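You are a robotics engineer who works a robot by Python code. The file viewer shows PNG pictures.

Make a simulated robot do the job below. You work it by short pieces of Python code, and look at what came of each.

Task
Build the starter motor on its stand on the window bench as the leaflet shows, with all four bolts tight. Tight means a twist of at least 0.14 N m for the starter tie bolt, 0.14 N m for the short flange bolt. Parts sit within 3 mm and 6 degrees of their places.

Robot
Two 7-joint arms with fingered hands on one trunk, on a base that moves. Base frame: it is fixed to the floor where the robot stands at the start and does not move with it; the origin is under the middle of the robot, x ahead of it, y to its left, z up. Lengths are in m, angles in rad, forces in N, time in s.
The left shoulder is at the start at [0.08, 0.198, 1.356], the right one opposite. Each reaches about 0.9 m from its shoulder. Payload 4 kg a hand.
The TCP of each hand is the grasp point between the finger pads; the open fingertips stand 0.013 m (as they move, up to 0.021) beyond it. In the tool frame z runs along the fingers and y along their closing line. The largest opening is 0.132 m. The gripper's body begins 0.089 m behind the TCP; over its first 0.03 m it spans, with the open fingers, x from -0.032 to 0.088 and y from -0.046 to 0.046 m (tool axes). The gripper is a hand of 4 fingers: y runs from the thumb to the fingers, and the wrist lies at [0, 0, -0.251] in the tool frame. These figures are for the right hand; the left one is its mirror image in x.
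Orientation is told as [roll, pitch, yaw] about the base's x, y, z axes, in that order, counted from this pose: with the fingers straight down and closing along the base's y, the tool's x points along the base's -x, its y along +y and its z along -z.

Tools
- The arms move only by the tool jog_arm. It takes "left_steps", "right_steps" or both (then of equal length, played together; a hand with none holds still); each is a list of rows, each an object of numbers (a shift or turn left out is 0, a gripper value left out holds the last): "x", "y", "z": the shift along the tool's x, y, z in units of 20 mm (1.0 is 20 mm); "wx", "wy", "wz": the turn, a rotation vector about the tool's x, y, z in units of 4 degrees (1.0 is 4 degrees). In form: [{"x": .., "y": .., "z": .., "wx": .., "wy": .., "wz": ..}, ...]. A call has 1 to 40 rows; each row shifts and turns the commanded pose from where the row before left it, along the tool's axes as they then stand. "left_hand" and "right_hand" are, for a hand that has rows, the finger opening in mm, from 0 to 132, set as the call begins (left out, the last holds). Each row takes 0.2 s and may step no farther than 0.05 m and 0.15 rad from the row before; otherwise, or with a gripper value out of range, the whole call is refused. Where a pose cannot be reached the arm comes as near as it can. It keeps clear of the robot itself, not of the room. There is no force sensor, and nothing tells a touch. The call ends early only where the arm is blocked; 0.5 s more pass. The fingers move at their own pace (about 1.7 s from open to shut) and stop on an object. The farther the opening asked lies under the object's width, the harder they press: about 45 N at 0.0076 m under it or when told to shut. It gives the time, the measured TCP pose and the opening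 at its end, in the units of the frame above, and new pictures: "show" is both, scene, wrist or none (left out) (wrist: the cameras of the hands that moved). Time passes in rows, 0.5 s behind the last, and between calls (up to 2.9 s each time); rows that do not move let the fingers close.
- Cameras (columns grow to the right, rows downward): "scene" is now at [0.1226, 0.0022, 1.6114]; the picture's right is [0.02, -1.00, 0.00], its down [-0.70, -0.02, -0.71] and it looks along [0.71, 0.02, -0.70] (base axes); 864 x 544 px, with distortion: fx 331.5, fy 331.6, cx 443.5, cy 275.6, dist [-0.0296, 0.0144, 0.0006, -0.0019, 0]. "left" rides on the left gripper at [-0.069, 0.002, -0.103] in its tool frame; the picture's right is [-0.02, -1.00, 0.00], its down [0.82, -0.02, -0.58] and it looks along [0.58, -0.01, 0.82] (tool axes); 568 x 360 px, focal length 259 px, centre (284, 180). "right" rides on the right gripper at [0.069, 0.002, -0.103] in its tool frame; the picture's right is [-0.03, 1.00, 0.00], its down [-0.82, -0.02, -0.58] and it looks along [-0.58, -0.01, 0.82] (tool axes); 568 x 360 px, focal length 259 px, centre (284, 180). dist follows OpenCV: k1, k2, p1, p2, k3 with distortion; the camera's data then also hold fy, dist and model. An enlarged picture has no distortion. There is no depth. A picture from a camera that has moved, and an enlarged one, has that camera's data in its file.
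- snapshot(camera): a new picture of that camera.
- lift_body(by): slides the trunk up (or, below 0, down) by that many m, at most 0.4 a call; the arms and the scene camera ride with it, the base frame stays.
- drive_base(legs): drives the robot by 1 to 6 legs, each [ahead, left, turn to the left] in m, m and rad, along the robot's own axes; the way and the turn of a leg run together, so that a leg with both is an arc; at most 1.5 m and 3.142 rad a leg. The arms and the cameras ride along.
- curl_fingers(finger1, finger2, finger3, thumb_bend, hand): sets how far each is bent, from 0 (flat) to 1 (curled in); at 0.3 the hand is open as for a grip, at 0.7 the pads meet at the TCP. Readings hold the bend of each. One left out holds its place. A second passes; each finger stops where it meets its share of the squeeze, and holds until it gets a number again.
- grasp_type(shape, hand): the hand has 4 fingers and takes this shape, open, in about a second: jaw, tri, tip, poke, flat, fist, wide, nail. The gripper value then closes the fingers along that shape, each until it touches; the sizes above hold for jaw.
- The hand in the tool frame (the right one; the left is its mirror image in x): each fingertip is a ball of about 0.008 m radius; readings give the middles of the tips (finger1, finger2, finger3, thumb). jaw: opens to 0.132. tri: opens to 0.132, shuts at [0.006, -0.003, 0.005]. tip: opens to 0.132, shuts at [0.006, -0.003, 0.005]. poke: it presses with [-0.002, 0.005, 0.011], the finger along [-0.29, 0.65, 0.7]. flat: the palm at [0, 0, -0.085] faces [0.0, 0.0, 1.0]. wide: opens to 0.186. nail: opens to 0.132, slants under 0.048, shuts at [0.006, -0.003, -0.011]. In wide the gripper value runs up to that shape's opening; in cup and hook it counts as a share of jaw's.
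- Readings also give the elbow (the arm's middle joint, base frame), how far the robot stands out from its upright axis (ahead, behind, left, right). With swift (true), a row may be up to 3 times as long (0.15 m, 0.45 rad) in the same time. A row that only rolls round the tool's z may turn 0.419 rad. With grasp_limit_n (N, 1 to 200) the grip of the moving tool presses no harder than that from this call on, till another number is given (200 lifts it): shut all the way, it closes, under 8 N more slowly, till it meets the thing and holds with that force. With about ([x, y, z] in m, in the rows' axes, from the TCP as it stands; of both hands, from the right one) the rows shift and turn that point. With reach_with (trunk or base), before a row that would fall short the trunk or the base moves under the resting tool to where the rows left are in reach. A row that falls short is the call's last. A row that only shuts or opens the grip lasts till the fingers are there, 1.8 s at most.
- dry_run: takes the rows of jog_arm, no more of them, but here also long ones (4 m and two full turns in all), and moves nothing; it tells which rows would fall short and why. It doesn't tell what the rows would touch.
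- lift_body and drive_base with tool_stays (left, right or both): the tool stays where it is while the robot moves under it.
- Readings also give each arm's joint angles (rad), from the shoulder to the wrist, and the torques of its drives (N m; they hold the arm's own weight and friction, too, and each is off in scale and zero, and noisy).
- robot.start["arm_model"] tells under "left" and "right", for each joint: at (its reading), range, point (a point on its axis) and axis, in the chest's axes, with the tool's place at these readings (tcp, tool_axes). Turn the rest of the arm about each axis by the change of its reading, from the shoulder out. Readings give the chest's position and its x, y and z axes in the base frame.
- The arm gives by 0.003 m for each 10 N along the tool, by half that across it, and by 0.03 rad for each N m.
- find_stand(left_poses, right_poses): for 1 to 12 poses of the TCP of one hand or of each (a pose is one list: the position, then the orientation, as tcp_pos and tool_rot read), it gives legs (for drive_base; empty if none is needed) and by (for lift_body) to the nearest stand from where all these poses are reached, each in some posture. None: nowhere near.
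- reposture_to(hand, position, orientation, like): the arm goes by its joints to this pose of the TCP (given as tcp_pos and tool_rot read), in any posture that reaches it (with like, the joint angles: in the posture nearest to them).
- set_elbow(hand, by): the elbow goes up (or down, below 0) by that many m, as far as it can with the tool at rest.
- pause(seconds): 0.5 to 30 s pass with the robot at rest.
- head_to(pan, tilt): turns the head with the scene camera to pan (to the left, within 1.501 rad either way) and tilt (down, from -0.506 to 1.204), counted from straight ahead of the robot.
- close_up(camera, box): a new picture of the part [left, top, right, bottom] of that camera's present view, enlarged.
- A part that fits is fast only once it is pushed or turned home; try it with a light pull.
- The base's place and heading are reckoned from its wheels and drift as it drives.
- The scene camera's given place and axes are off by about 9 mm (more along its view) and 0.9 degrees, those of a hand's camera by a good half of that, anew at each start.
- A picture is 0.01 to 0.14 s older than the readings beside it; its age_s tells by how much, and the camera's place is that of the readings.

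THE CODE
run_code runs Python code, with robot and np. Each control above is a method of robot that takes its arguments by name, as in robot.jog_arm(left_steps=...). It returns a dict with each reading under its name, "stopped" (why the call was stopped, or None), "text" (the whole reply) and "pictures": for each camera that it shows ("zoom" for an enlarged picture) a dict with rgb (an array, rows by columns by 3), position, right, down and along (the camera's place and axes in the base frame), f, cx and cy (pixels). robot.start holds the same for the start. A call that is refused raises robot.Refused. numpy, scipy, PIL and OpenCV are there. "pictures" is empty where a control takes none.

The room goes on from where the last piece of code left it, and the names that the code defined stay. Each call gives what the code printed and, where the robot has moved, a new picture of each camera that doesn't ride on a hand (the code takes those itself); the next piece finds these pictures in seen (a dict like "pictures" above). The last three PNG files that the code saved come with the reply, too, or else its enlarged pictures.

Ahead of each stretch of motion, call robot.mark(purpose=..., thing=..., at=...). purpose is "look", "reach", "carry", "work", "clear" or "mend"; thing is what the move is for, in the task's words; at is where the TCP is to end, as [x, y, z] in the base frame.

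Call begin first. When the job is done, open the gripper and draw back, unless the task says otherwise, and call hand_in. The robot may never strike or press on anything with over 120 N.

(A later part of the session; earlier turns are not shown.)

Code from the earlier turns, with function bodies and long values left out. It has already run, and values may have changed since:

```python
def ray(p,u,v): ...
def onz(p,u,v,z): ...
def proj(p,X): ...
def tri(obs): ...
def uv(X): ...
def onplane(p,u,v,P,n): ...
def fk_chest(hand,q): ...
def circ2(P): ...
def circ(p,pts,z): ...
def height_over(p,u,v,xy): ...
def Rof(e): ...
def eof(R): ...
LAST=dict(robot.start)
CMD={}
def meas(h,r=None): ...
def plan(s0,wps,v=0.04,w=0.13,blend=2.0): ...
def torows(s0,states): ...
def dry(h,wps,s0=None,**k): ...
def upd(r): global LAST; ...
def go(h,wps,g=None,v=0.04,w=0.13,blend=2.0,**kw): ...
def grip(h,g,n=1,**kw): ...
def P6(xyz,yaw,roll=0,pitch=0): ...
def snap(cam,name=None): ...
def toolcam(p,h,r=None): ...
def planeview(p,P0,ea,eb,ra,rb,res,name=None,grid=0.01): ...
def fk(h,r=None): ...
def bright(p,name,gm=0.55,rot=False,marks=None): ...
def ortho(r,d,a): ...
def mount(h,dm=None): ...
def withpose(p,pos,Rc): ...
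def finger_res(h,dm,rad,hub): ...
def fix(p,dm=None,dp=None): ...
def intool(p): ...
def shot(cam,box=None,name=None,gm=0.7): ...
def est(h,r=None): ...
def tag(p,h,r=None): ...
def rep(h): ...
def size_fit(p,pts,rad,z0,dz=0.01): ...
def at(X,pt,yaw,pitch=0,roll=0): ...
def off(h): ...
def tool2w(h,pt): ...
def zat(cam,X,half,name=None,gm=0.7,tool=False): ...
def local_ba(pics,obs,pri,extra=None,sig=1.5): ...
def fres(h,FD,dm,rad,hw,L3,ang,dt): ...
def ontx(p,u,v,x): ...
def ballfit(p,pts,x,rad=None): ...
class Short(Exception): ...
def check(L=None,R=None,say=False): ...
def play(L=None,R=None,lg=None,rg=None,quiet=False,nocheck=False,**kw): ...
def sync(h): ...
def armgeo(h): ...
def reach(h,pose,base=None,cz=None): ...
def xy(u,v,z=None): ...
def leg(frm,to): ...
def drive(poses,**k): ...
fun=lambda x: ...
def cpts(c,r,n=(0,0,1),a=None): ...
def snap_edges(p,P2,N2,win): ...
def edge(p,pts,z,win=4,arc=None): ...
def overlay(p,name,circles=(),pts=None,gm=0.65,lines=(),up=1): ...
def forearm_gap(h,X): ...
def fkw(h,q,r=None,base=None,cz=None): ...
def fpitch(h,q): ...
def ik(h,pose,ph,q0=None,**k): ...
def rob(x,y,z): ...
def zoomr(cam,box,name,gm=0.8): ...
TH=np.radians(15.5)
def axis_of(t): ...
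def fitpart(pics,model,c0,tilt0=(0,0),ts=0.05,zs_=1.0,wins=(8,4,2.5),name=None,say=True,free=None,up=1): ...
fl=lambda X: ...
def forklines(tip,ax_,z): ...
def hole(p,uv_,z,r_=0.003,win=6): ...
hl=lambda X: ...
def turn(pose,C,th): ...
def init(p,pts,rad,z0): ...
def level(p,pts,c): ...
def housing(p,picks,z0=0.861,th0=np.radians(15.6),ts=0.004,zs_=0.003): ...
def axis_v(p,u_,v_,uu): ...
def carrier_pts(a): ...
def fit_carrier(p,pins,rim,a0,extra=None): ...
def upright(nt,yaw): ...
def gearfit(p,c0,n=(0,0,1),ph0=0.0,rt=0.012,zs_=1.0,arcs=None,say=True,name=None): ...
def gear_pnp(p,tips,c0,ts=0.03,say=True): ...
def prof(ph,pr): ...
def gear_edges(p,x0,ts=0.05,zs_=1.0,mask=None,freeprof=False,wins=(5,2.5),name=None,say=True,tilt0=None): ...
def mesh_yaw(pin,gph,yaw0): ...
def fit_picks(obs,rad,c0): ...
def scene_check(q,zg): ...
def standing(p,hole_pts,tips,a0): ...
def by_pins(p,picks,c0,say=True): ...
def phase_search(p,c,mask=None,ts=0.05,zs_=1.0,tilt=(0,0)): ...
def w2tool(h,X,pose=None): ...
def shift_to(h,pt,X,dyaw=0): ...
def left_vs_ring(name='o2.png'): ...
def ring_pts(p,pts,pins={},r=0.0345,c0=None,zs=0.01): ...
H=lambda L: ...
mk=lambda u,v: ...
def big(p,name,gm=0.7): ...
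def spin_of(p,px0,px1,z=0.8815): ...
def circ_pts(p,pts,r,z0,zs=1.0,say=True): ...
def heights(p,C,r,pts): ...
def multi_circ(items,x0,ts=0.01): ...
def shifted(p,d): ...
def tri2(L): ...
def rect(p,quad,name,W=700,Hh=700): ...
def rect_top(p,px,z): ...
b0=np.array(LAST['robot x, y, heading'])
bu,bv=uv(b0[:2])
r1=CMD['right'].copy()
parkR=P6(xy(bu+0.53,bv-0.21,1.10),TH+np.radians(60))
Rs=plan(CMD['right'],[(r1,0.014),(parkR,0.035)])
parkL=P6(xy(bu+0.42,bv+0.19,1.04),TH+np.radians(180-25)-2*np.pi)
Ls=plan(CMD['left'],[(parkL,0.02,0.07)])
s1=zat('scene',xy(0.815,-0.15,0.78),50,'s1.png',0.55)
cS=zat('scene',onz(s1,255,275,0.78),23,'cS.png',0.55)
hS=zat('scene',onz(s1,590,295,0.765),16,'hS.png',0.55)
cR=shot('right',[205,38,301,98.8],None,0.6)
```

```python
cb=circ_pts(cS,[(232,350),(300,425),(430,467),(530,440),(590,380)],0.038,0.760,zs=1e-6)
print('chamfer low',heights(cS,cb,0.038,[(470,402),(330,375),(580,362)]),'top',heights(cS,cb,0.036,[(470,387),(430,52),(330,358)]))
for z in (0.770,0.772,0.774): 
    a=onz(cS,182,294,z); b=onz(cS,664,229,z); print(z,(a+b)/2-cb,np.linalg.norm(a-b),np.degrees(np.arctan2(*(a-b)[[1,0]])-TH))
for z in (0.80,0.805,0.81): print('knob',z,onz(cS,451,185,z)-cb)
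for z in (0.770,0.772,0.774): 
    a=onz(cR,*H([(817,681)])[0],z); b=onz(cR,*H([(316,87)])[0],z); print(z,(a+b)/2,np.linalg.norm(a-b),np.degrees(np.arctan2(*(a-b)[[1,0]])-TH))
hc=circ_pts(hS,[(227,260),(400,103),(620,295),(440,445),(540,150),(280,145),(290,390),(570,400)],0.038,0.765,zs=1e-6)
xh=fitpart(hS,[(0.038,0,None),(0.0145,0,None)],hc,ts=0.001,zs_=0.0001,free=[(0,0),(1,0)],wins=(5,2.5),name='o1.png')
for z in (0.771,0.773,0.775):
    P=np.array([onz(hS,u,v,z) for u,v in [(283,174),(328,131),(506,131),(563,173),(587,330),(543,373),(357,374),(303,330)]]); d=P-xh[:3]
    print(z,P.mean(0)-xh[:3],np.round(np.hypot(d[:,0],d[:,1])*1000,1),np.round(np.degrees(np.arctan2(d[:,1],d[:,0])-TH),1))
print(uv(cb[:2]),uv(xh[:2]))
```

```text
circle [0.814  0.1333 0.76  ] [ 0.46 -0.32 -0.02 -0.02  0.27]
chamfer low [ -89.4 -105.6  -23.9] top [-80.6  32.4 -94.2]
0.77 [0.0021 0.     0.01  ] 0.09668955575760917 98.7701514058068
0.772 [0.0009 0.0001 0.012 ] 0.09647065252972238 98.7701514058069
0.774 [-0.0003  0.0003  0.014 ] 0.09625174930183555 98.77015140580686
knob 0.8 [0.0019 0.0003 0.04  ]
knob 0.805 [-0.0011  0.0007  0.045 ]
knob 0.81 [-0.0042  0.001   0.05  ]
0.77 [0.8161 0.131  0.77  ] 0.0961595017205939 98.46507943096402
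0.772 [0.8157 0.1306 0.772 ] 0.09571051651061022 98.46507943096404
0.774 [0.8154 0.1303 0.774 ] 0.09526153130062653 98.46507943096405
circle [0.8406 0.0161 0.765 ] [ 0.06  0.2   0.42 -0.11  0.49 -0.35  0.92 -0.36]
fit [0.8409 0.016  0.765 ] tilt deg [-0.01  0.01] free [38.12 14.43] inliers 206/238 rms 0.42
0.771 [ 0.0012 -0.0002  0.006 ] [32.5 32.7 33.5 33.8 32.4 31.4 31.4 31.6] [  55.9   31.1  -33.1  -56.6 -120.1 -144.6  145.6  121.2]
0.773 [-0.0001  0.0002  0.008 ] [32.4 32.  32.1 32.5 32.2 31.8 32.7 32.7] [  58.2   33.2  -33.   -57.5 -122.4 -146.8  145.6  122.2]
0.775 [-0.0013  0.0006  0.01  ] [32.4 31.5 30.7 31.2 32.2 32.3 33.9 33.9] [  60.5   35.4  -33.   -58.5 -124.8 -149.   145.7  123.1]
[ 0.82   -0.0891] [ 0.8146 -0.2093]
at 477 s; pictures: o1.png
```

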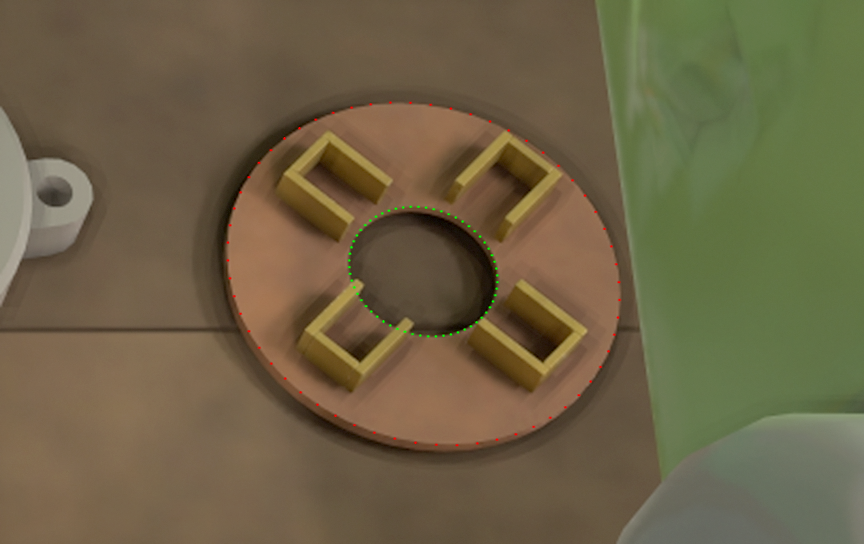

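```python
CAP=np.array([0.8157,0.1306,0.7925]); yC=TH+np.radians(98.6)
preC=P6(CAP+[0,0,0.040],yC); preC[:3]-=[0.002,0.002,0]
m=P6(np.r_[preC[:2],0.93],yC-0.1)
robot.mark(purpose='reach',thing='end cap',at=[float(v) for v in preC[:3]])
go('right',[(m,0.04),(preC,0.025)],g=86)
c1=zat('right',CAP-[0,0,0.005],140,None); big(c1,'c1.png',0.55)
ps=shot('scene',[480,120,760,296],'s.png',0.55)
```

```text
right t 480.1 pos [0.8125 0.1286 0.8333] rot [-0.0036 -0.0023  1.9892] err mm [-1.2 -0.   0.8] mrad [-4. -2. -2.] grip 0.0831
   q [0.016, 0.386, 0.469, 0.489, 2.669, 1.6, -0.637] tq [-0.84, 15.0, 11.54, 4.71, 0.08, -0.07, 0.09] elbow [0.5299, 0.0519, 1.1866] chest z 1.4274
at 480 s; pictures: scene, c1.png, s.png
```

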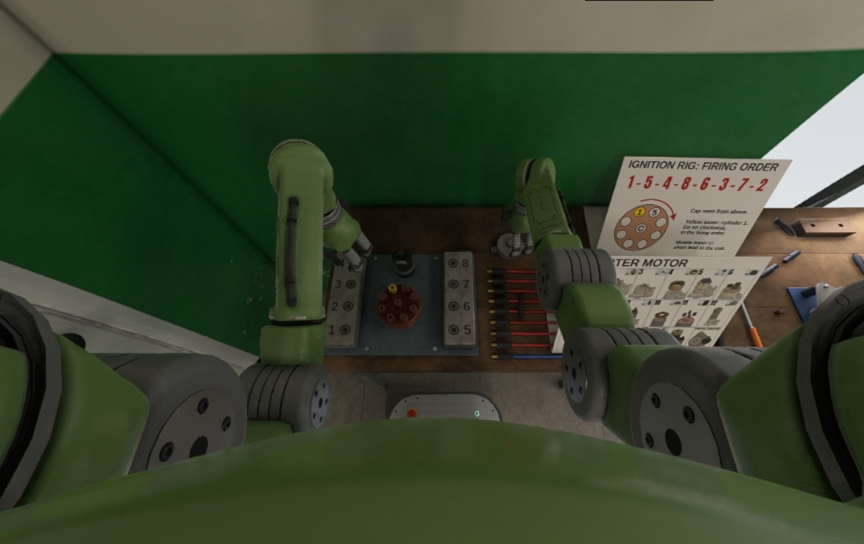

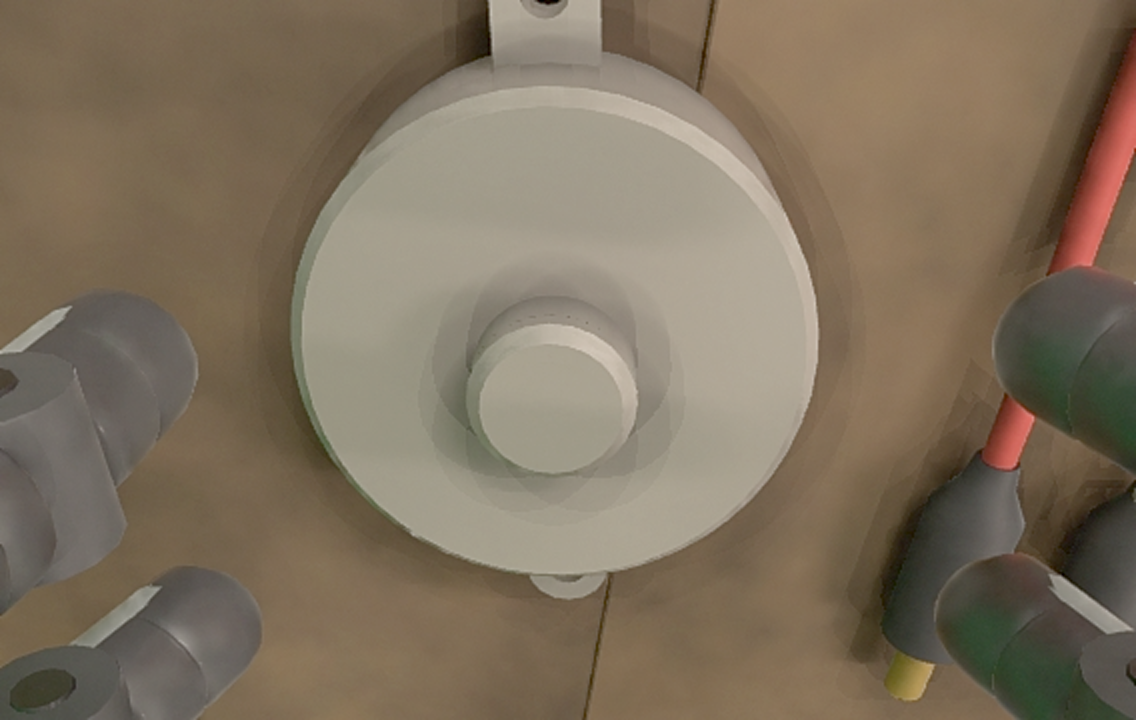

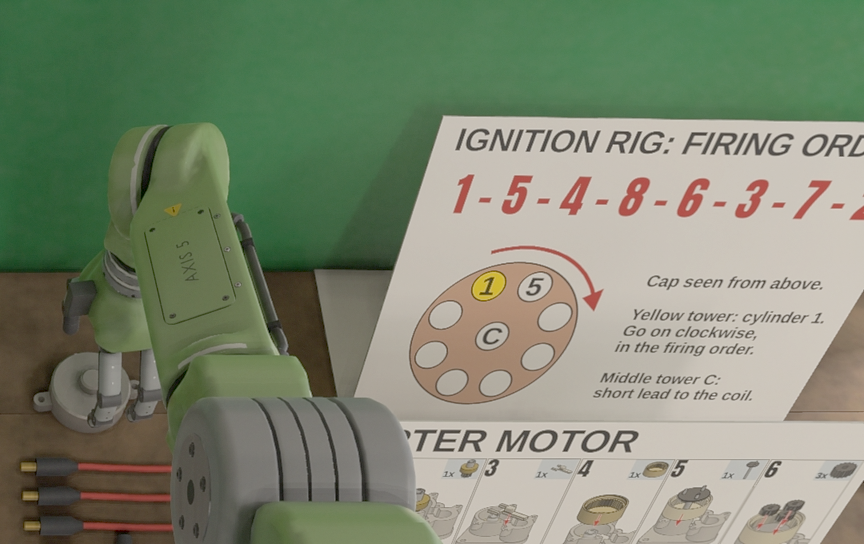

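```python
c=circ_pts(c1,H([(302,335),(806,325),(550,107),(555,571),(375,170),(730,165),(385,505),(730,505)]),0.036,0.7925)
CAPM=[(0.036,0,[(-100,100)]),(0.038,-0.002,None),(0.010,0.010,None),(0.012,0.008,[(-90,90)]),(0.038,-0.032,[(-45,-15),(15,45)])]
xc=fitpart(c1,CAPM,c,ts=0.002,zs_=0.1,wins=(4,2.5),name='o1.png',up=2,free=[(0,0),(2,0),(2,1),(3,0),(3,1),(4,1)])
print(w2tool('right',xc[:3]))
c2=zat('right',xc[:3]+[0,0,-0.02]-0.048*np.array([np.cos(yC),np.sin(yC),0]),25,'c2.png',0.55)
```

```text
circle [0.8177 0.1309 0.7916] [ 0.23  0.03 -0.57  0.15 -0.04  0.58 -0.08 -0.32]
fit [0.8178 0.1313 0.7923] tilt deg [-0.04  0.02] free [ 36.04   9.67  11.96  11.65   3.87 -29.68] inliers 341/377 rms 0.31
[-0.0002 -0.0058  0.041 ]
at 480 s; pictures: o1.png, c2.png
```

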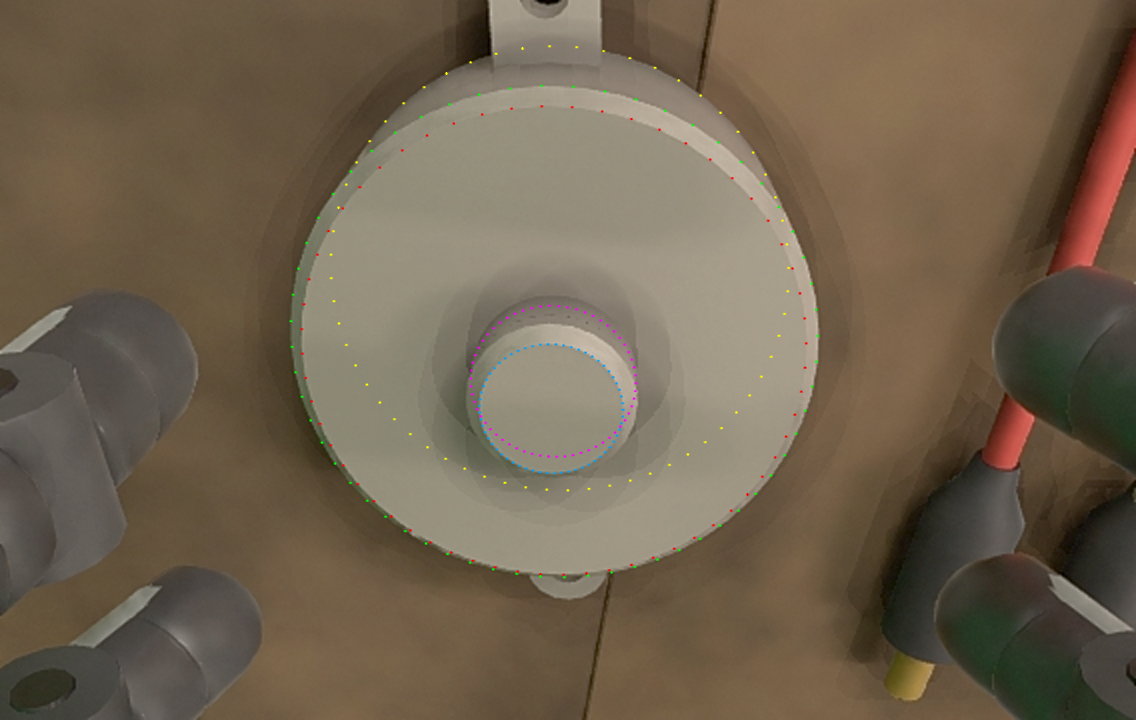

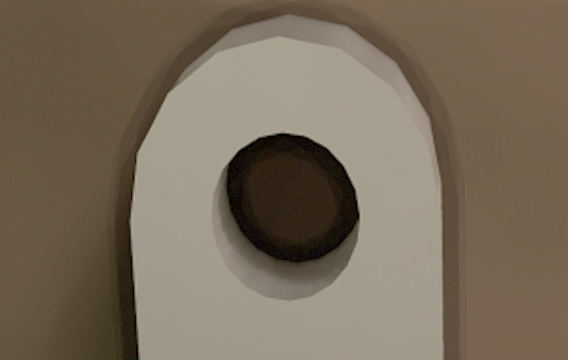

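```python
CAP=xc[:3].copy()
e=onz(c2,286,217,0.7725); d=CAP-e; print(np.hypot(*d[:2]),np.degrees(np.arctan2(d[1],d[0])-TH))
Rt=shift_to('right',[0,0,-0.007],CAP); Rm=Rt.copy(); Rm[2]+=0.028
robot.mark(purpose='reach',thing='end cap',at=[float(v) for v in Rt[:3]])
go('right',[(Rm,0.009),(Rt,0.01)])
print(w2tool('right',CAP))
grip('right',0,n=5,grasp_limit_n=25)
print(LAST['right_fingertips'])
b0=np.array(LAST['robot x, y, heading']); bu,bv=uv(b0[:2])
r1=CMD['right'].copy(); r1[2]+=0.04
robot.mark(purpose='carry',thing='end cap',at=[float(v) for v in r1[:3]])
go('right',[r1],v=0.01)
print(LAST['right_fingertips'])
c3=zat('right',[0,0,0.0],150,None,tool=True)
CAPM=[(0.036,0,[(-100,100)]),(0.038,-0.002,[(-60,60),(120,240)]),(0.00967,0.012,None)]
xc2=fitpart(c3,CAPM,tool2w('right',[0,0,-0.007]),ts=0.05,zs_=0.1,wins=(8,4,2.5),name='o1.png',up=2); print(w2tool('right',xc2[:3]))
```

```text
0.04643991681153001 98.25486241225062
right t 482.0 pos [0.8191 0.1302 0.7849] rot [-0.005  -0.0019  1.9872] err mm [ 0.2 -1.1  0.4] mrad [-5. -2. -4.] grip 0.0831
   q [0.016, 0.696, 0.084, 0.333, 2.78, 1.304, -0.525] tq [-0.58, 15.13, 10.8, 4.15, 0.01, 0.1, 0.01] elbow [0.5665, 0.0618, 1.2048] chest z 1.4274
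[-0.0015  0.0008 -0.0074]
right t 485.2 pos [0.8167 0.1312 0.7848] rot [-0.0036 -0.0012  1.9903] err mm [-2.3 -0.1  0.3] mrad [-4. -1. -1.] grip 0.061
   q [0.012, 0.672, 0.108, 0.342, 2.773, 1.318, -0.529] tq [-0.97, 16.87, 11.19, 4.29, 0.09, -0.06, 0.0] elbow [0.5647, 0.0649, 1.2033] chest z 1.4274
[[0.0177, 0.0363, 0.0052], [-0.0181, 0.0402, 0.0054], [-0.0179, -0.0421, 0.0049], [0.0188, -0.0364, 0.005]]
right t 486.8 pos [0.8177 0.1292 0.8249] rot [-0.0039 -0.0018  1.9886] err mm [-1.2 -2.1  0.3] mrad [-4. -2. -3.] grip 0.061
   q [0.016, 0.456, 0.391, 0.45, 2.693, 1.538, -0.611] tq [-0.73, 15.83, 12.37, 5.1, -0.03, 0.1, -0.01] elbow [0.5388, 0.0569, 1.1924] chest z 1.4286
[[0.0177, 0.0363, 0.0052], [-0.0181, 0.0402, 0.0054], [-0.0179, -0.0421, 0.0049], [0.0188, -0.0364, 0.005]]
fit [0.8178 0.1287 0.8336] tilt deg [ 2.13 -0.34] free [] inliers 113/176 rms 0.48
[ 0.0004  0.0001 -0.0088]
at 487 s; pictures: scene, o1.png
```

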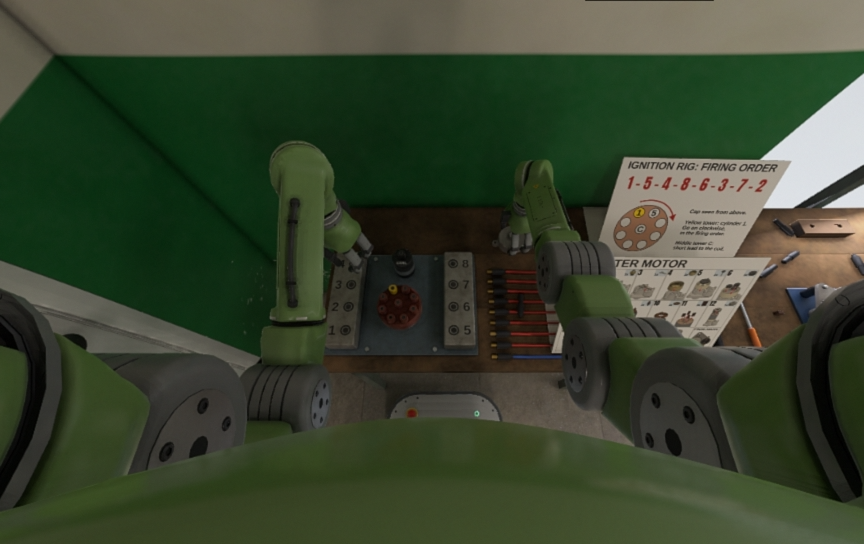

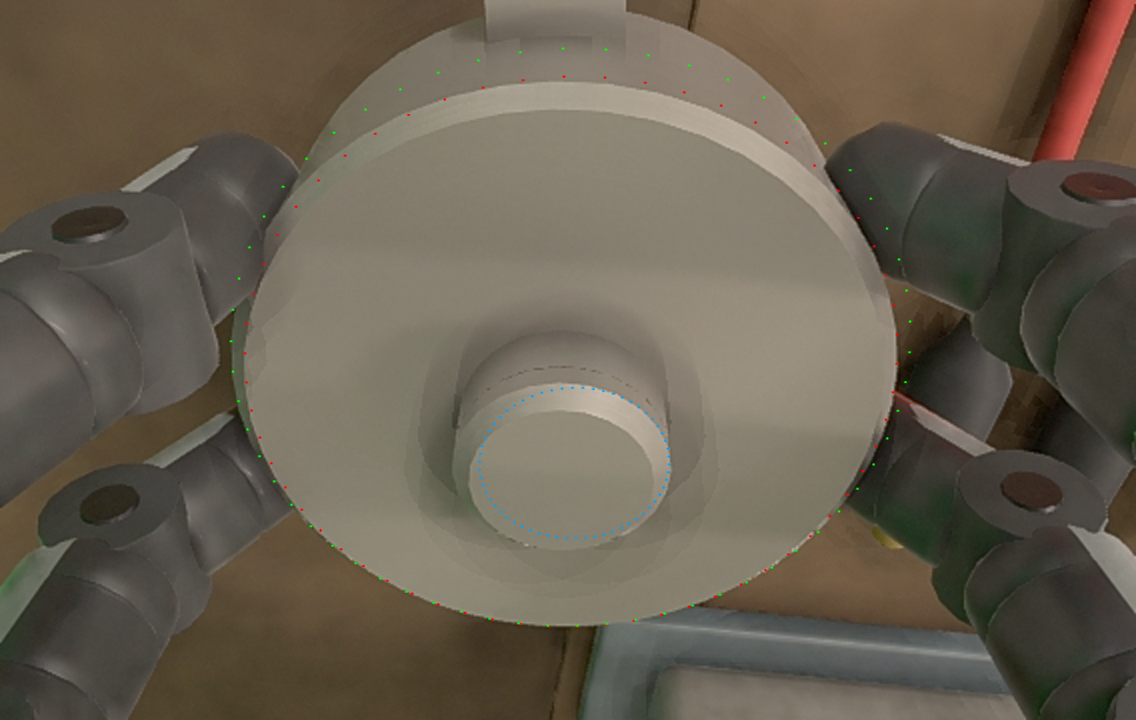

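```python
parkR=P6(xy(bu+0.505,bv-0.385,1.11),TH+np.radians(0))
m1=P6(xy(0.80,-0.10,1.0),TH+np.radians(70)); m2=P6(xy(0.775,-0.15,1.10),TH+np.radians(40))
robot.mark(purpose='carry',thing='end cap',at=[float(v) for v in parkR[:3]])
go('right',[(m1,0.035),(m2,0.035),(parkR,0.03)])
print(LAST['right_fingertips'])
robot.mark(purpose='reach',thing='brush holder',at=[float(v) for v in xy(0.81,-0.205,0.785)])
drive([np.r_[xy(0.236,-0.125),TH]])
pr=shot('right',None,'r.png',0.55)
ps=shot('scene',None,'s.png',0.6)
```

```text
right t 491.3 pos [ 0.7831 -0.0701  1.1103] rot [-0.0018  0.0008  0.2696] err mm [-0.1 -0.7  0.3] mrad [-2.  1. -1.] grip 0.0607
   q [0.422, -0.01, 1.375, 0.642, 2.007, 2.681, 0.019] tq [-0.72, 12.27, 13.16, 5.37, 0.03, 0.07, 0.0] elbow [0.4899, -0.0281, 1.2679] chest z 1.4329
[[0.0177, 0.0363, 0.0052], [-0.0181, 0.0402, 0.0054], [-0.0182, -0.0406, 0.0055], [0.0188, -0.0364, 0.005]]
[[0.005091527108193597, -0.23386694113298487, 0.002526034059120885]] -> [0.2664, -0.0581, 0.271] [ 0.2412 -0.1272] None
at 494 s; pictures: scene, r.png, s.png
```

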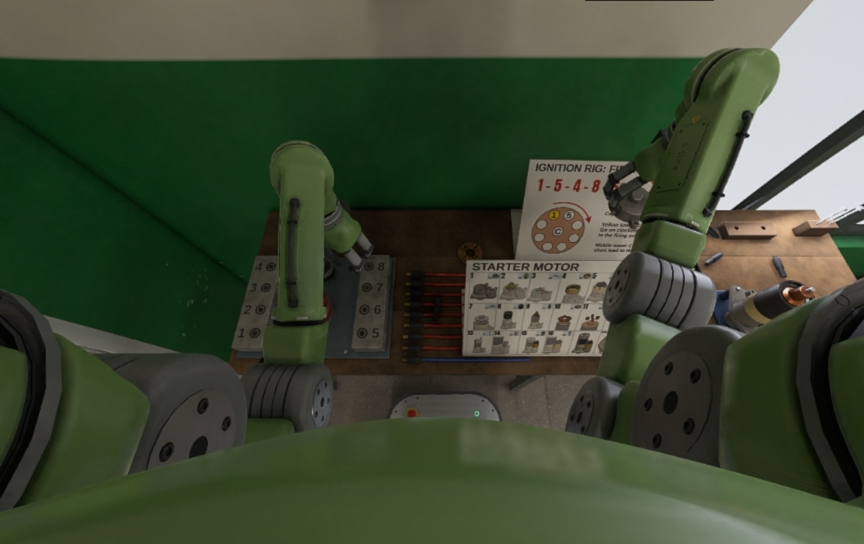

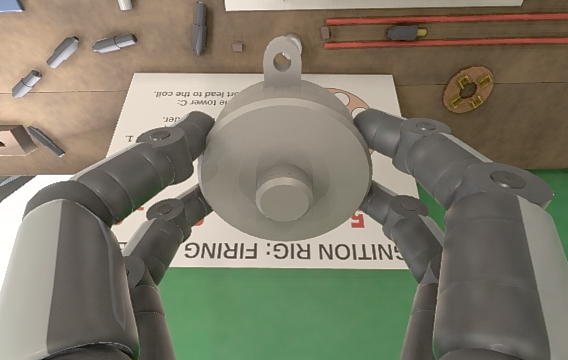

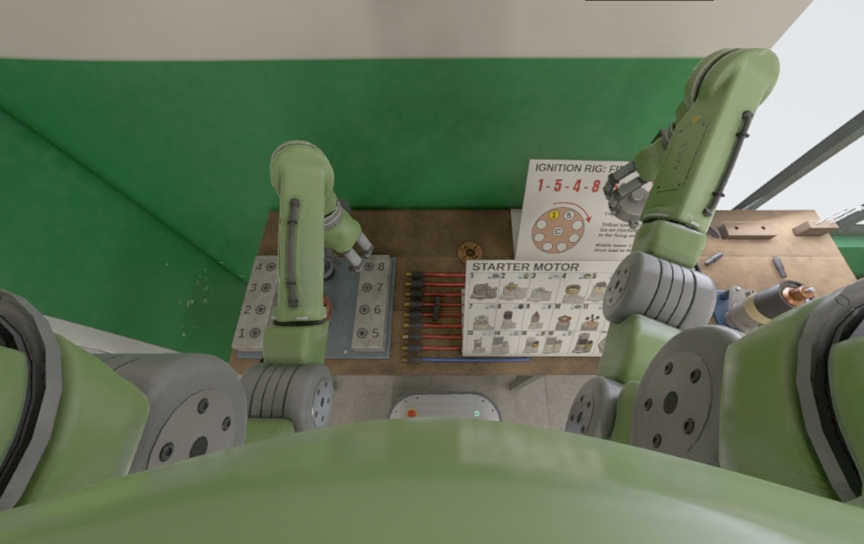

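```python
k1=shot('right',[185,0,345,101.4],None); big(k1,'k1.png',0.55)
k3=shot('right',[218,33,258,58.4],'k3.png',0.55)
k4=shot('right',[305,20,345,45.4],'k4.png',0.55)
KR=shot('right')
```

```text
at 494 s; pictures: k1.png, k3.png, k4.png
```

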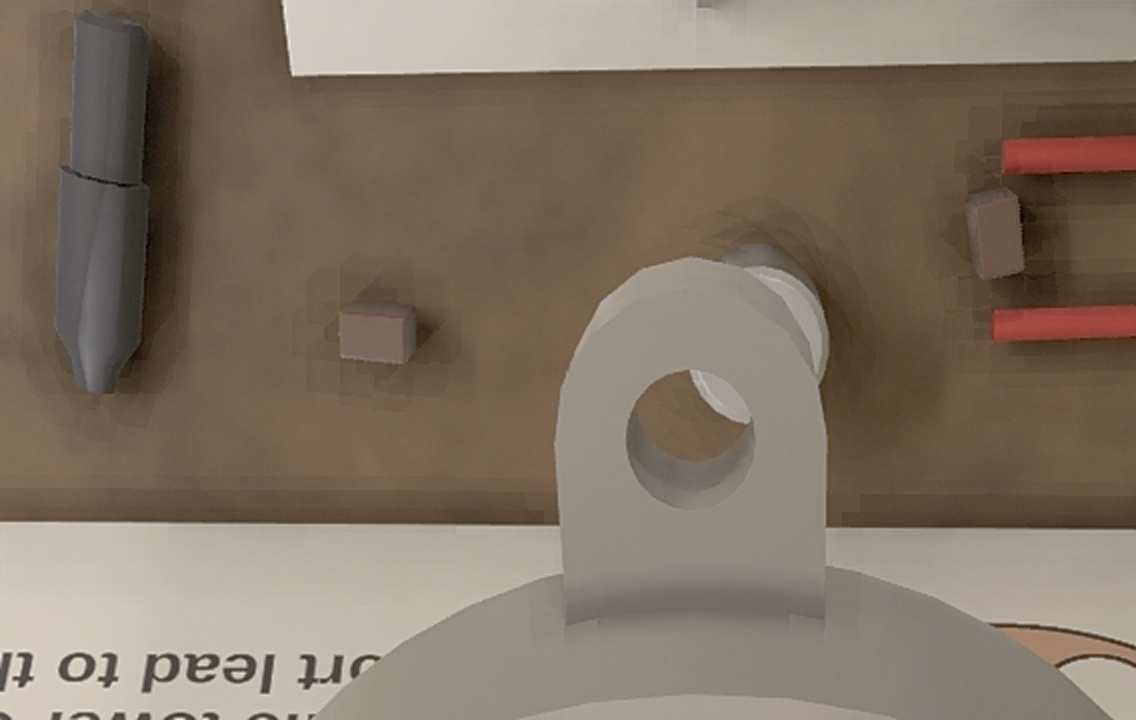

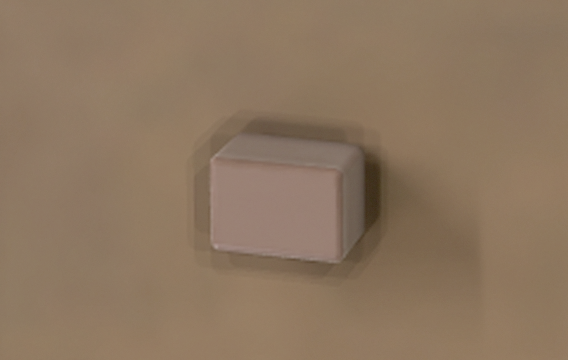

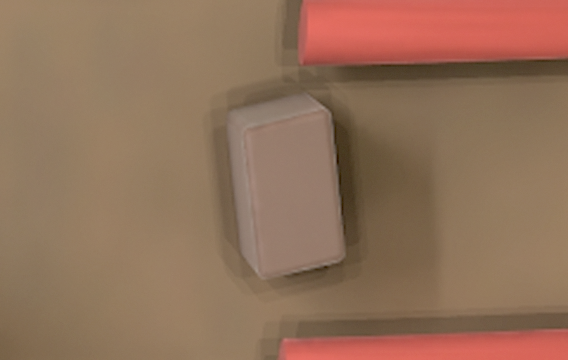

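```python
B3,_,_=rect_top(k3,[(211,154),(345,168),(341,263),(210,249)],0.778)
B4,_,_=rect_top(k4,[(243,126),(259,280),(346,263),(331,108)],0.778)
print('plunger',uv(onz(k1,*H([(755,340)])[0],0.80)[:2]), uv(onz(k1,*H([(757,243)])[0],0.76)[:2]))
print('foot corner',uv(onz(k1,*H([(292,75)])[0],0.762)[:2]),'sign bottom',uv(onz(k1,*H([(300,522)])[0],0.762)[:2]))
print('boot',uv(onz(k1,*H([(100,30)])[0],0.768)[:2]),uv(onz(k1,*H([(97,390)])[0],0.768)[:2]))
print('sign top right', [ (z,uv(onz(KR,166,266,z)[:2])) for z in (1.0,1.04)])
sF=shot('scene',[440,150,640,276],'sF.png',0.55)
hS=zat('scene',xy(0.8146,-0.2093,0.765),16,'hS.png',0.55)
print(LAST['text'][-420:])
```

```text
centre [ 0.867  -0.3679  0.778 ] uv [ 0.7371 -0.5862] sides [13.9  9.1] dirs rel TH [83.1 -9.1]
centre [ 0.8176 -0.2458  0.778 ] uv [ 0.7222 -0.4553] sides [14.1  9. ] dirs rel TH [10.2 98.6]
plunger [ 0.7364 -0.506 ] [ 0.7235 -0.5047]
foot corner [ 0.6909 -0.5992] sign bottom [ 0.777  -0.6107]
boot [ 0.6823 -0.635 ] [ 0.7472 -0.6497]
sign top right [(1.0, array([ 0.9576, -0.6742])), (1.04, array([ 0.9039, -0.6433]))]
2, 2.686, 0.014]
right_joint torques: [-1.07, 11.67, 13.56, 5.81, 0.03, 0.09, 0.0]
right_elbow: [0.5599, -0.2528, 1.2698]
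trunk travel left (down, up): [-0.842, -0.002]
robot x, y, heading: [0.2664, -0.0581, 0.271]
stands out: [0.552, 0.275, 0.275, 0.461]
chest position: [0.2661, -0.0596, 1.4319]
chest axes: [[0.9629, 0.2698, -0.0022], [-0.2698, 0.9629, 0.0023], [0.0027, -0.0016, 1.0]]
head pan, tilt: [-0.002, 1.148]
at 494 s; pictures: sF.png, hS.png
```

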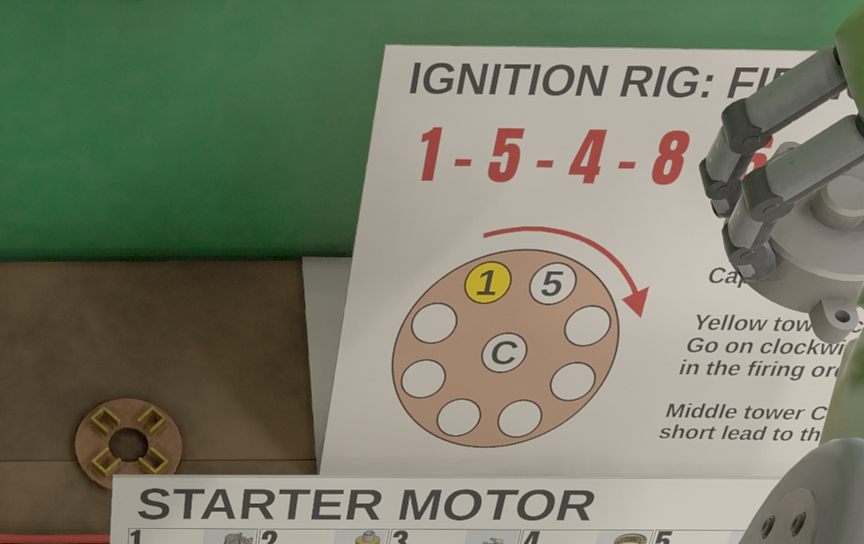

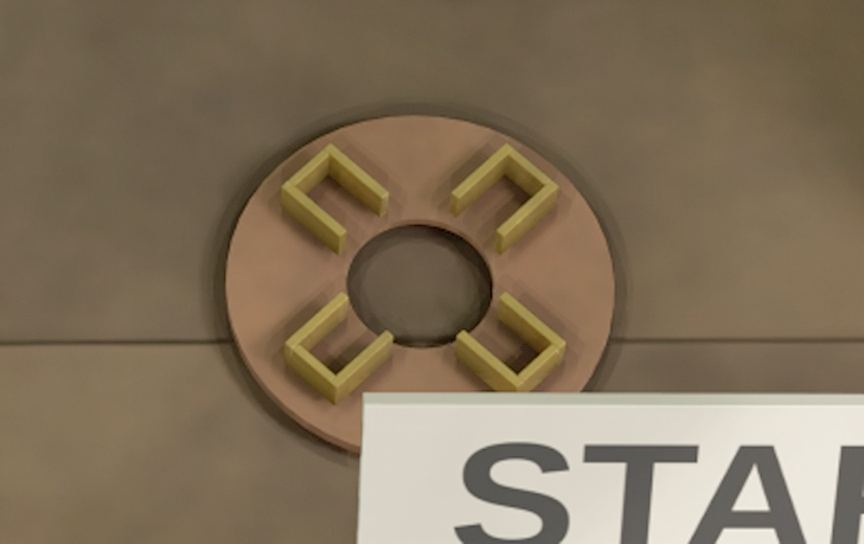

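```python
hc=circ_pts(hS,[(226,285),(420,115),(614,290),(290,160),(550,160),(270,390)],0.038,0.765,zs=1e-6)
xh=fitpart(hS,[(0.038,0,[(30,330)]),(0.0144,0,None)],hc,ts=0.001,zs_=0.0001,wins=(5,2.5))
HO=np.r_[xh[:2]+[0.002,-0.001],0.773]; print(uv(HO[:2]))
yH=TH+np.radians(180-45)-2*np.pi
for cz in (1.43,1.40,1.38,1.36,1.34): print(cz,reach('left',P6(HO+[0,0,0.012],yH),cz=cz))
print(CMD['left'],np.degrees(CMD['left'][5]-TH+np.pi))
```

```text
circle [0.8388 0.0171 0.765 ] [ 0.36  0.12 -0.14 -0.46  0.43  0.14]
fit [0.8389 0.0174 0.765 ] tilt deg [-0.01  0.  ] free [] inliers 170/201 rms 0.40
[ 0.8147 -0.2089]
1.43 (-30, np.float64(0.567), None)
1.4 (-30, np.float64(0.567), None)
1.38 (-30, np.float64(0.567), None)
1.36 (-30, np.float64(0.567), None)
1.34 (-30, np.float64(0.567), (-34, -22))
[ 0.6137  0.2391  1.0421 -0.0014 -0.0041 -3.3033] -24.76269503207898
at 494 s; pictures: none, as the robot has not moved
```

```python
preH=P6(HO+[0,0,0.012+0.035+0.10],yH)
Ls=plan(CMD['left'],[(P6(xy(0.78,-0.13,1.02),yH+0.05),0.04),(preH,0.03)])
Rs=plan(CMD['right'],[(P6(xy(0.787,-0.50,1.165),TH),0.012)])
robot.mark(purpose='reach',thing='brush holder',at=[float(v) for v in preH[:3]-[0,0,0.1]])
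play(L=Ls,R=Rs,lg=16)
cz=LAST['chest position'][2]
upd(robot.lift_body(by=-0.10)); sync('left'); sync('right'); rep('left'); rep('right')
h1=zat('left',HO-[0,0,0.008],120,None); big(h1,'h1.png',0.55)
ps=shot('scene',None,'s.png',0.6)
```

```text
left t 497.7 pos [0.8428 0.0172 0.9197] rot [0.0021 0.0013 2.6254] err mm [ 1.9  0.8 -0.3] mrad [ 2.  1. -1.] grip 0.0154
   q [-0.515, 0.698, 0.302, 0.482, 0.555, -1.782, -1.292] tq [0.19, 17.49, 13.63, 6.1, 0.05, -0.02, 0.06] elbow [0.5485, 0.096, 1.238] chest z 1.4245
right t 497.7 pos [ 0.8914 -0.27    1.1665] rot [-0.0017  0.0008  0.268 ] err mm [-0.6  1.5  1.5] mrad [-2.  1. -3.] grip 0.0607
   q [0.36, 0.265, 1.426, 0.332, 1.97, 2.723, 0.047] tq [-0.81, 14.27, 13.29, 5.44, 0.0, 0.01, 0.03] elbow [0.5987, -0.2445, 1.3202] chest z 1.4245
left t 499.4 pos [0.8431 0.018  0.8215] rot [0.0027 0.0023 2.6263] err mm [0. 0. 0.] mrad [0. 0. 0.] grip 0.0154
   q [-0.513, 0.7, 0.291, 0.496, 0.559, -1.787, -1.29] tq [0.11, 18.19, 13.19, 6.04, 0.0, 0.1, -0.02] elbow [0.549, 0.0918, 1.1339] chest z 1.3259
right t 499.4 pos [ 0.8914 -0.2698  1.0671] rot [-0.0013  0.0016  0.268 ] err mm [0. 0. 0.] mrad [0. 0. 0.] grip 0.0606
   q [0.36, 0.267, 1.436, 0.309, 1.993, 2.697, 0.07] tq [-0.81, 14.13, 12.57, 5.66, 0.15, -0.05, 0.02] elbow [0.5975, -0.244, 1.2227] chest z 1.3259
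at 499 s; pictures: scene, h1.png, s.png
```

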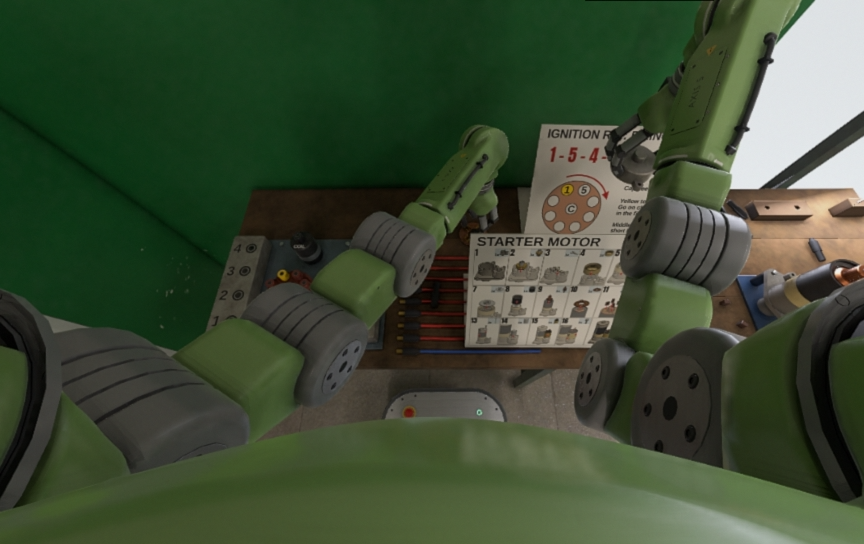

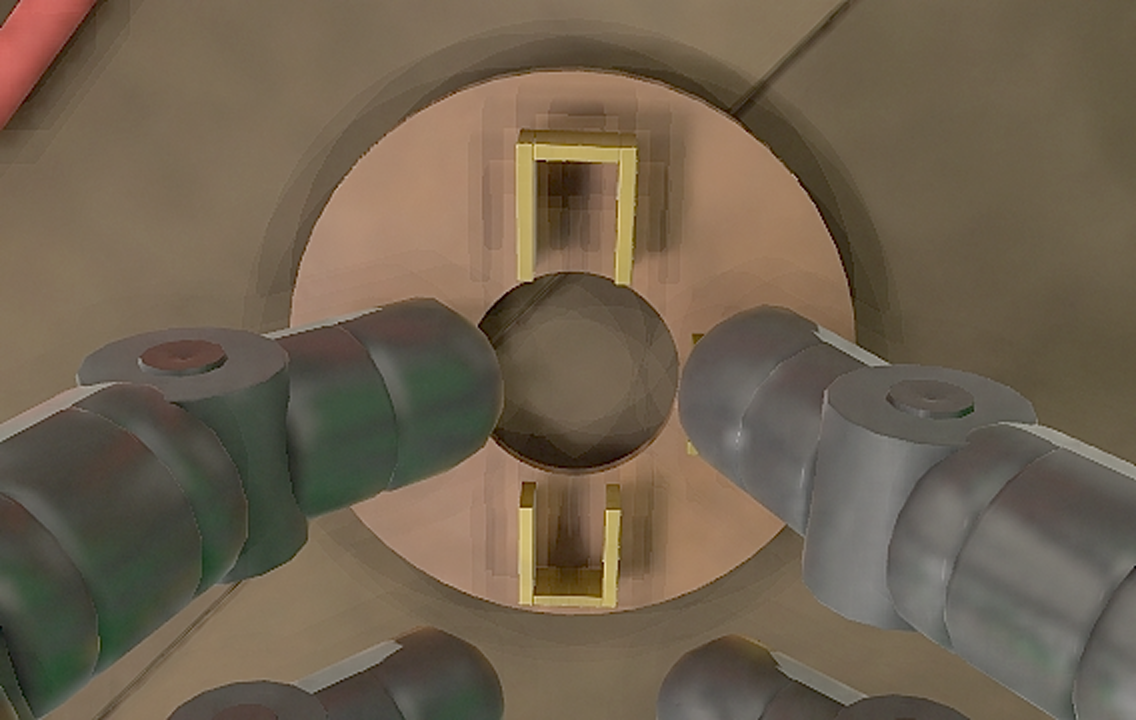

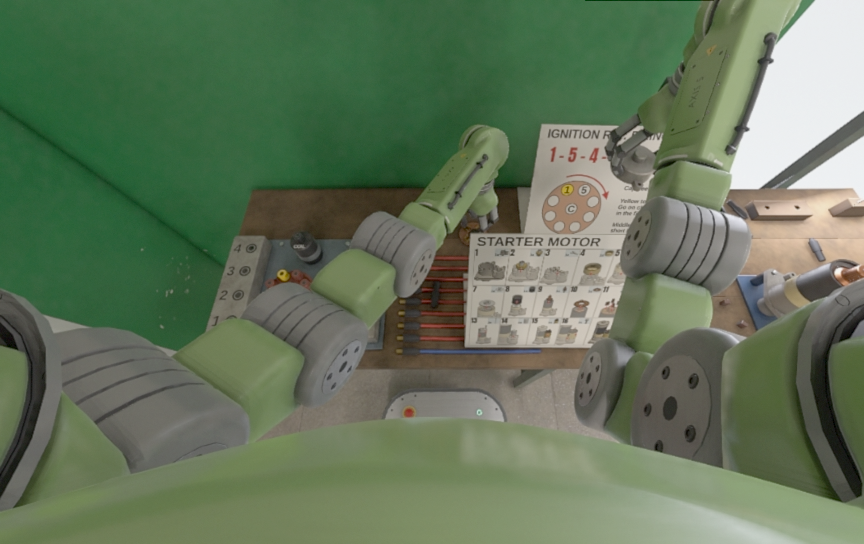

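```python
c=circ_pts(h1,H([(291,322),(855,335),(575,71),(572,613),(360,150),(780,148),(400,550),(745,555)]),0.038,0.765)
HOL=[(0.038,0,[(-80,80),(130,230)]),(0.0144,0,[(-50,50),(130,230)])]
xh=fitpart(h1,HOL,c,ts=0.002,zs_=0.1,wins=(4,2.5),name='o1.png',up=2,free=[(1,0)])
for dz in (0.007,0.008,0.009):
    P=np.array([onz(h1,u,v,xh[2]+dz) for u,v in H([(516,144),(638,148),(616,606),(519,603)])]); d=(P[2]+P[3]-P[0]-P[1])/2
    print(dz,(P.mean(0)-xh[:3])*1000,np.linalg.norm(d),np.linalg.norm(P[1]-P[0]),np.linalg.norm(P[3]-P[2]),np.degrees(np.arctan2(d[1],d[0])-TH))
P=np.array([onz(h1,u,v,xh[2]+0.008) for u,v in H([(535,161),(619,163),(518,281),(533,281),(616,283)])]); print('inner width',np.linalg.norm(P[1]-P[0]),'inner end',np.linalg.norm((P[0]+P[1])[:2]/2-xh[:2]),'open end',np.linalg.norm((P[3]+P[4])[:2]/2-xh[:2]))
print(w2tool('left',xh[:3]),LAST['left_fingertips'], np.degrees(est('left')[5]-TH-np.pi))
```

```text
circle [0.8436 0.0153 0.7632] [-0.19 -0.2  -0.55  0.46  0.39  0.56 -0.19 -0.31]
fit [0.844  0.015  0.7633] tilt deg [-0.   -0.01] free [14.46] inliers 153/156 rms 0.21
0.007 [ 0.2931 -0.1382  7.    ] 0.06311251199825384 0.014146110984890128 0.014139081701910123 -45.55758673341488
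0.008 [-0.0737  0.0911  8.    ] 0.0626934359568481 0.014052178799256385 0.014045196191713483 -45.55758673341488
0.009 [-0.4406  0.3205  9.    ] 0.06227435991544236 0.013958246613622636 0.013951310681516848 -45.55758673341488
inner width 0.009743783114124226 inner end 0.02970491257744274 open end 0.015710238831765703
[0.0021 0.0021 0.0582] [[-0.0174, 0.0156, 0.0055], [0.018, 0.0168, 0.0069], [0.018, -0.0167, 0.0047], [-0.0183, -0.0158, 0.0066]] -45.0245018533069
at 499 s; pictures: o1.png
```

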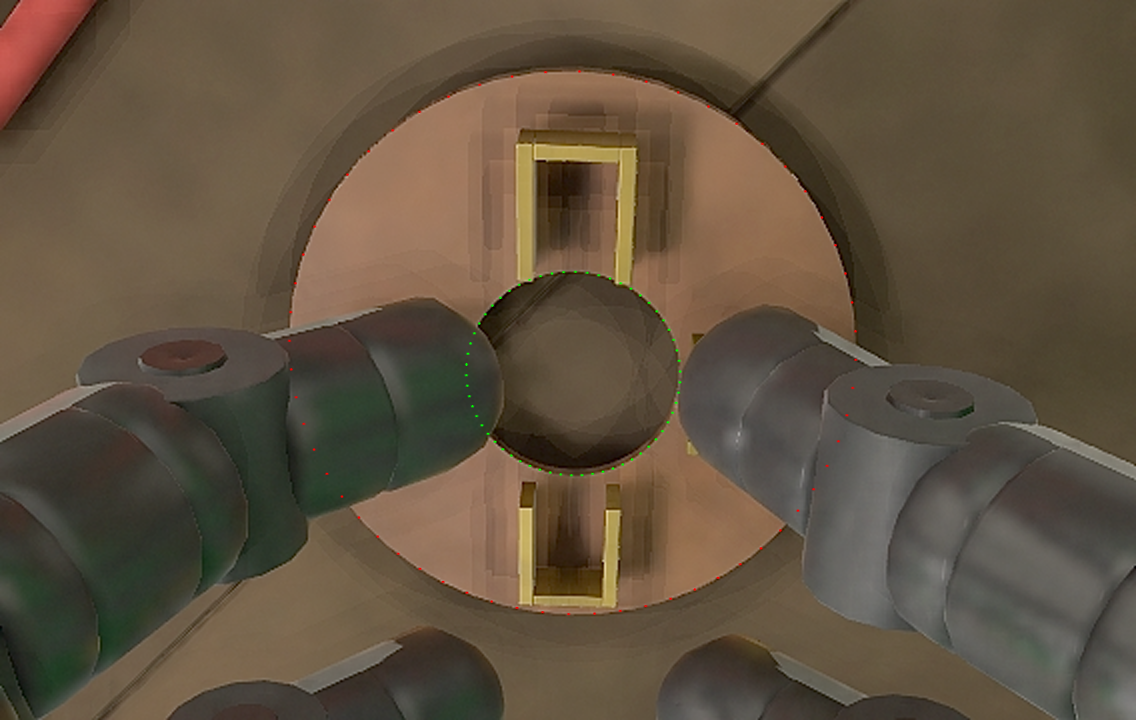

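```python
HO=xh[:3].copy()
Lt=shift_to('left',[0,0,0.0203],HO,dyaw=np.radians(-0.5)); Lm=Lt.copy(); Lm[2]+=0.014
robot.mark(purpose='reach',thing='brush holder',at=[float(v) for v in Lt[:3]])
go('left',[(Lm,0.008),(Lt,0.005)])
h2=zat('left',HO,140,None)
HOL=[(0.038,0,[(-60,60),(140,220)]),(0.01446,0,[(120,240)])]
xh2=fitpart(h2,HOL,HO,ts=0.002,zs_=0.1,wins=(8,4,2.5),name='o1.png',up=2); print(w2tool('left',xh2[:3]))
```

```text
left t 502.3 pos [0.8439 0.0158 0.7832] rot [ 0.0002 -0.0003  2.6173] err mm [-0.1  0.7 -0.4] mrad [-2. -3. -0.] grip 0.0154
   q [-0.518, 0.871, 0.063, 0.386, 0.463, -1.569, -1.388] tq [0.24, 18.57, 12.76, 5.8, -0.01, 0.12, 0.02] elbow [0.564, 0.0872, 1.1462] chest z 1.3259
fit [0.8444 0.0155 0.7621] tilt deg [-0.01 -0.01] free [] inliers 80/99 rms 0.35
[ 0.0006 -0.      0.0211]
at 502 s; pictures: scene, o1.png
```

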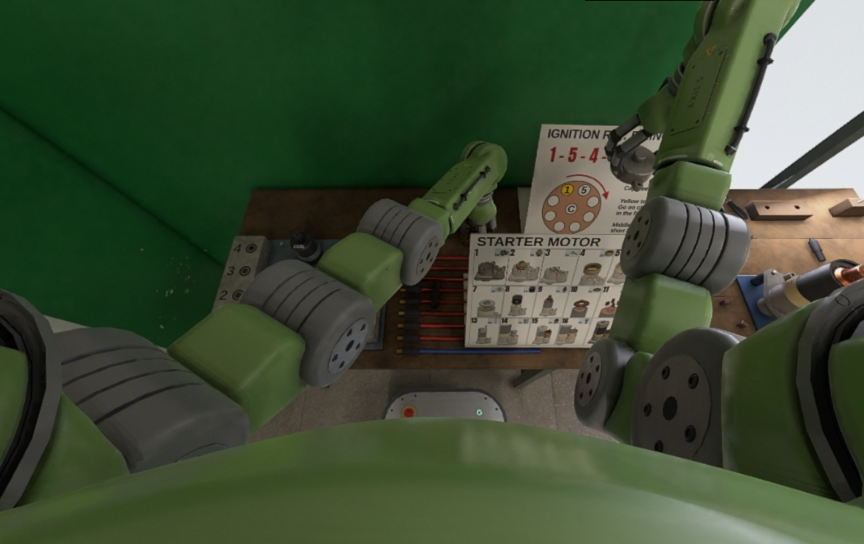

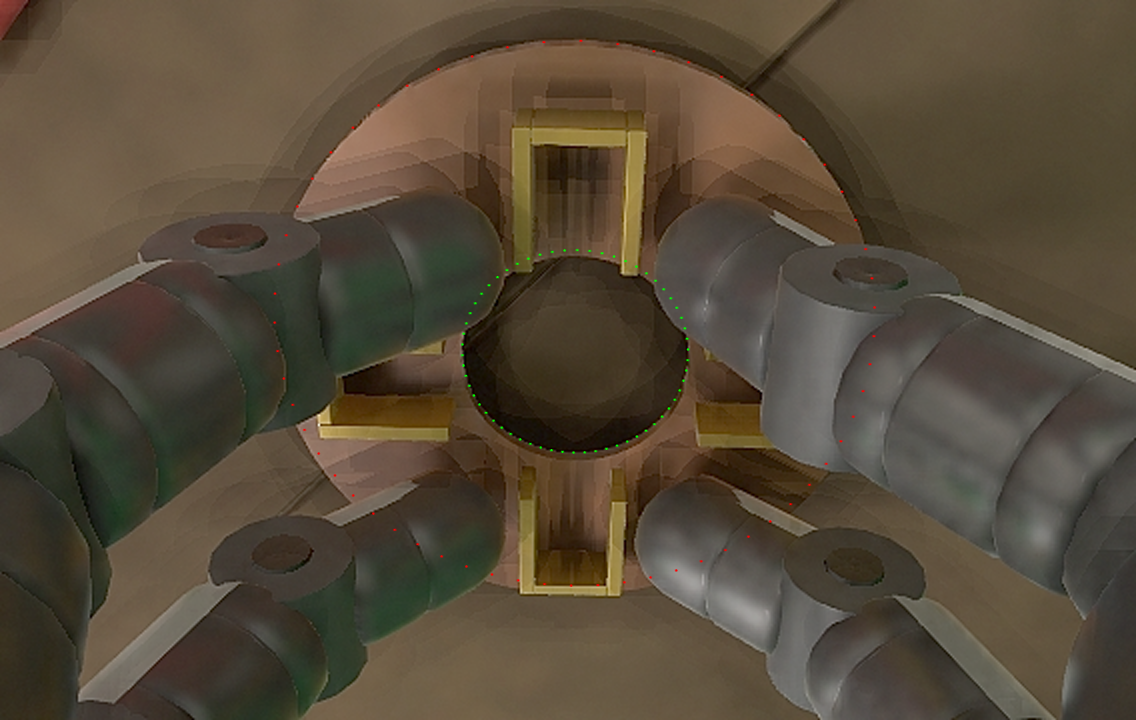

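```python
robot.mark(purpose='reach',thing='brush holder',at=[float(v) for v in CMD['left'][:3]])
grip('left',0,n=4,grasp_limit_n=7)
print(LAST['left_fingertips'])
Lt=CMD['left'].copy(); Lt[2]+=0.022
robot.mark(purpose='carry',thing='brush holder',at=[float(v) for v in Lt[:3]])
go('left',[Lt],v=0.005)
print(LAST['left_fingertips'])
h3=zat('left',[0,0,0.02],140,None,tool=True); big(h3,'h3.png',0.55)
```

```text
left t 504.0 pos [0.8437 0.0142 0.786 ] rot [0.0004 0.0031 2.6172] err mm [-0.2 -0.8  2.4] mrad [-2.  1. -0.] grip 0.0072
   q [-0.52, 0.873, 0.066, 0.386, 0.466, -1.573, -1.384] tq [0.62, 15.8, 10.59, 4.66, -0.09, 0.03, 0.02] elbow [0.563, 0.0884, 1.1464] chest z 1.3258
[[-0.018, 0.0083, 0.004], [0.0179, 0.0079, 0.0038], [0.0174, -0.0085, 0.0046], [-0.0176, -0.0073, 0.0029]]
left t 505.9 pos [0.8435 0.0149 0.8041] rot [ 0.0016 -0.0001  2.617 ] err mm [-0.4 -0.2 -1.5] mrad [-1. -2. -1.] grip 0.0072
   q [-0.52, 0.766, 0.206, 0.443, 0.517, -1.696, -1.333] tq [0.3, 18.48, 13.06, 5.89, 0.04, 0.09, 0.02] elbow [0.5551, 0.0871, 1.1394] chest z 1.3258
[[-0.018, 0.0083, 0.004], [0.0179, 0.0079, 0.0038], [0.0174, -0.0085, 0.0046], [-0.0176, -0.0073, 0.0029]]
at 506 s; pictures: scene, h3.png
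```

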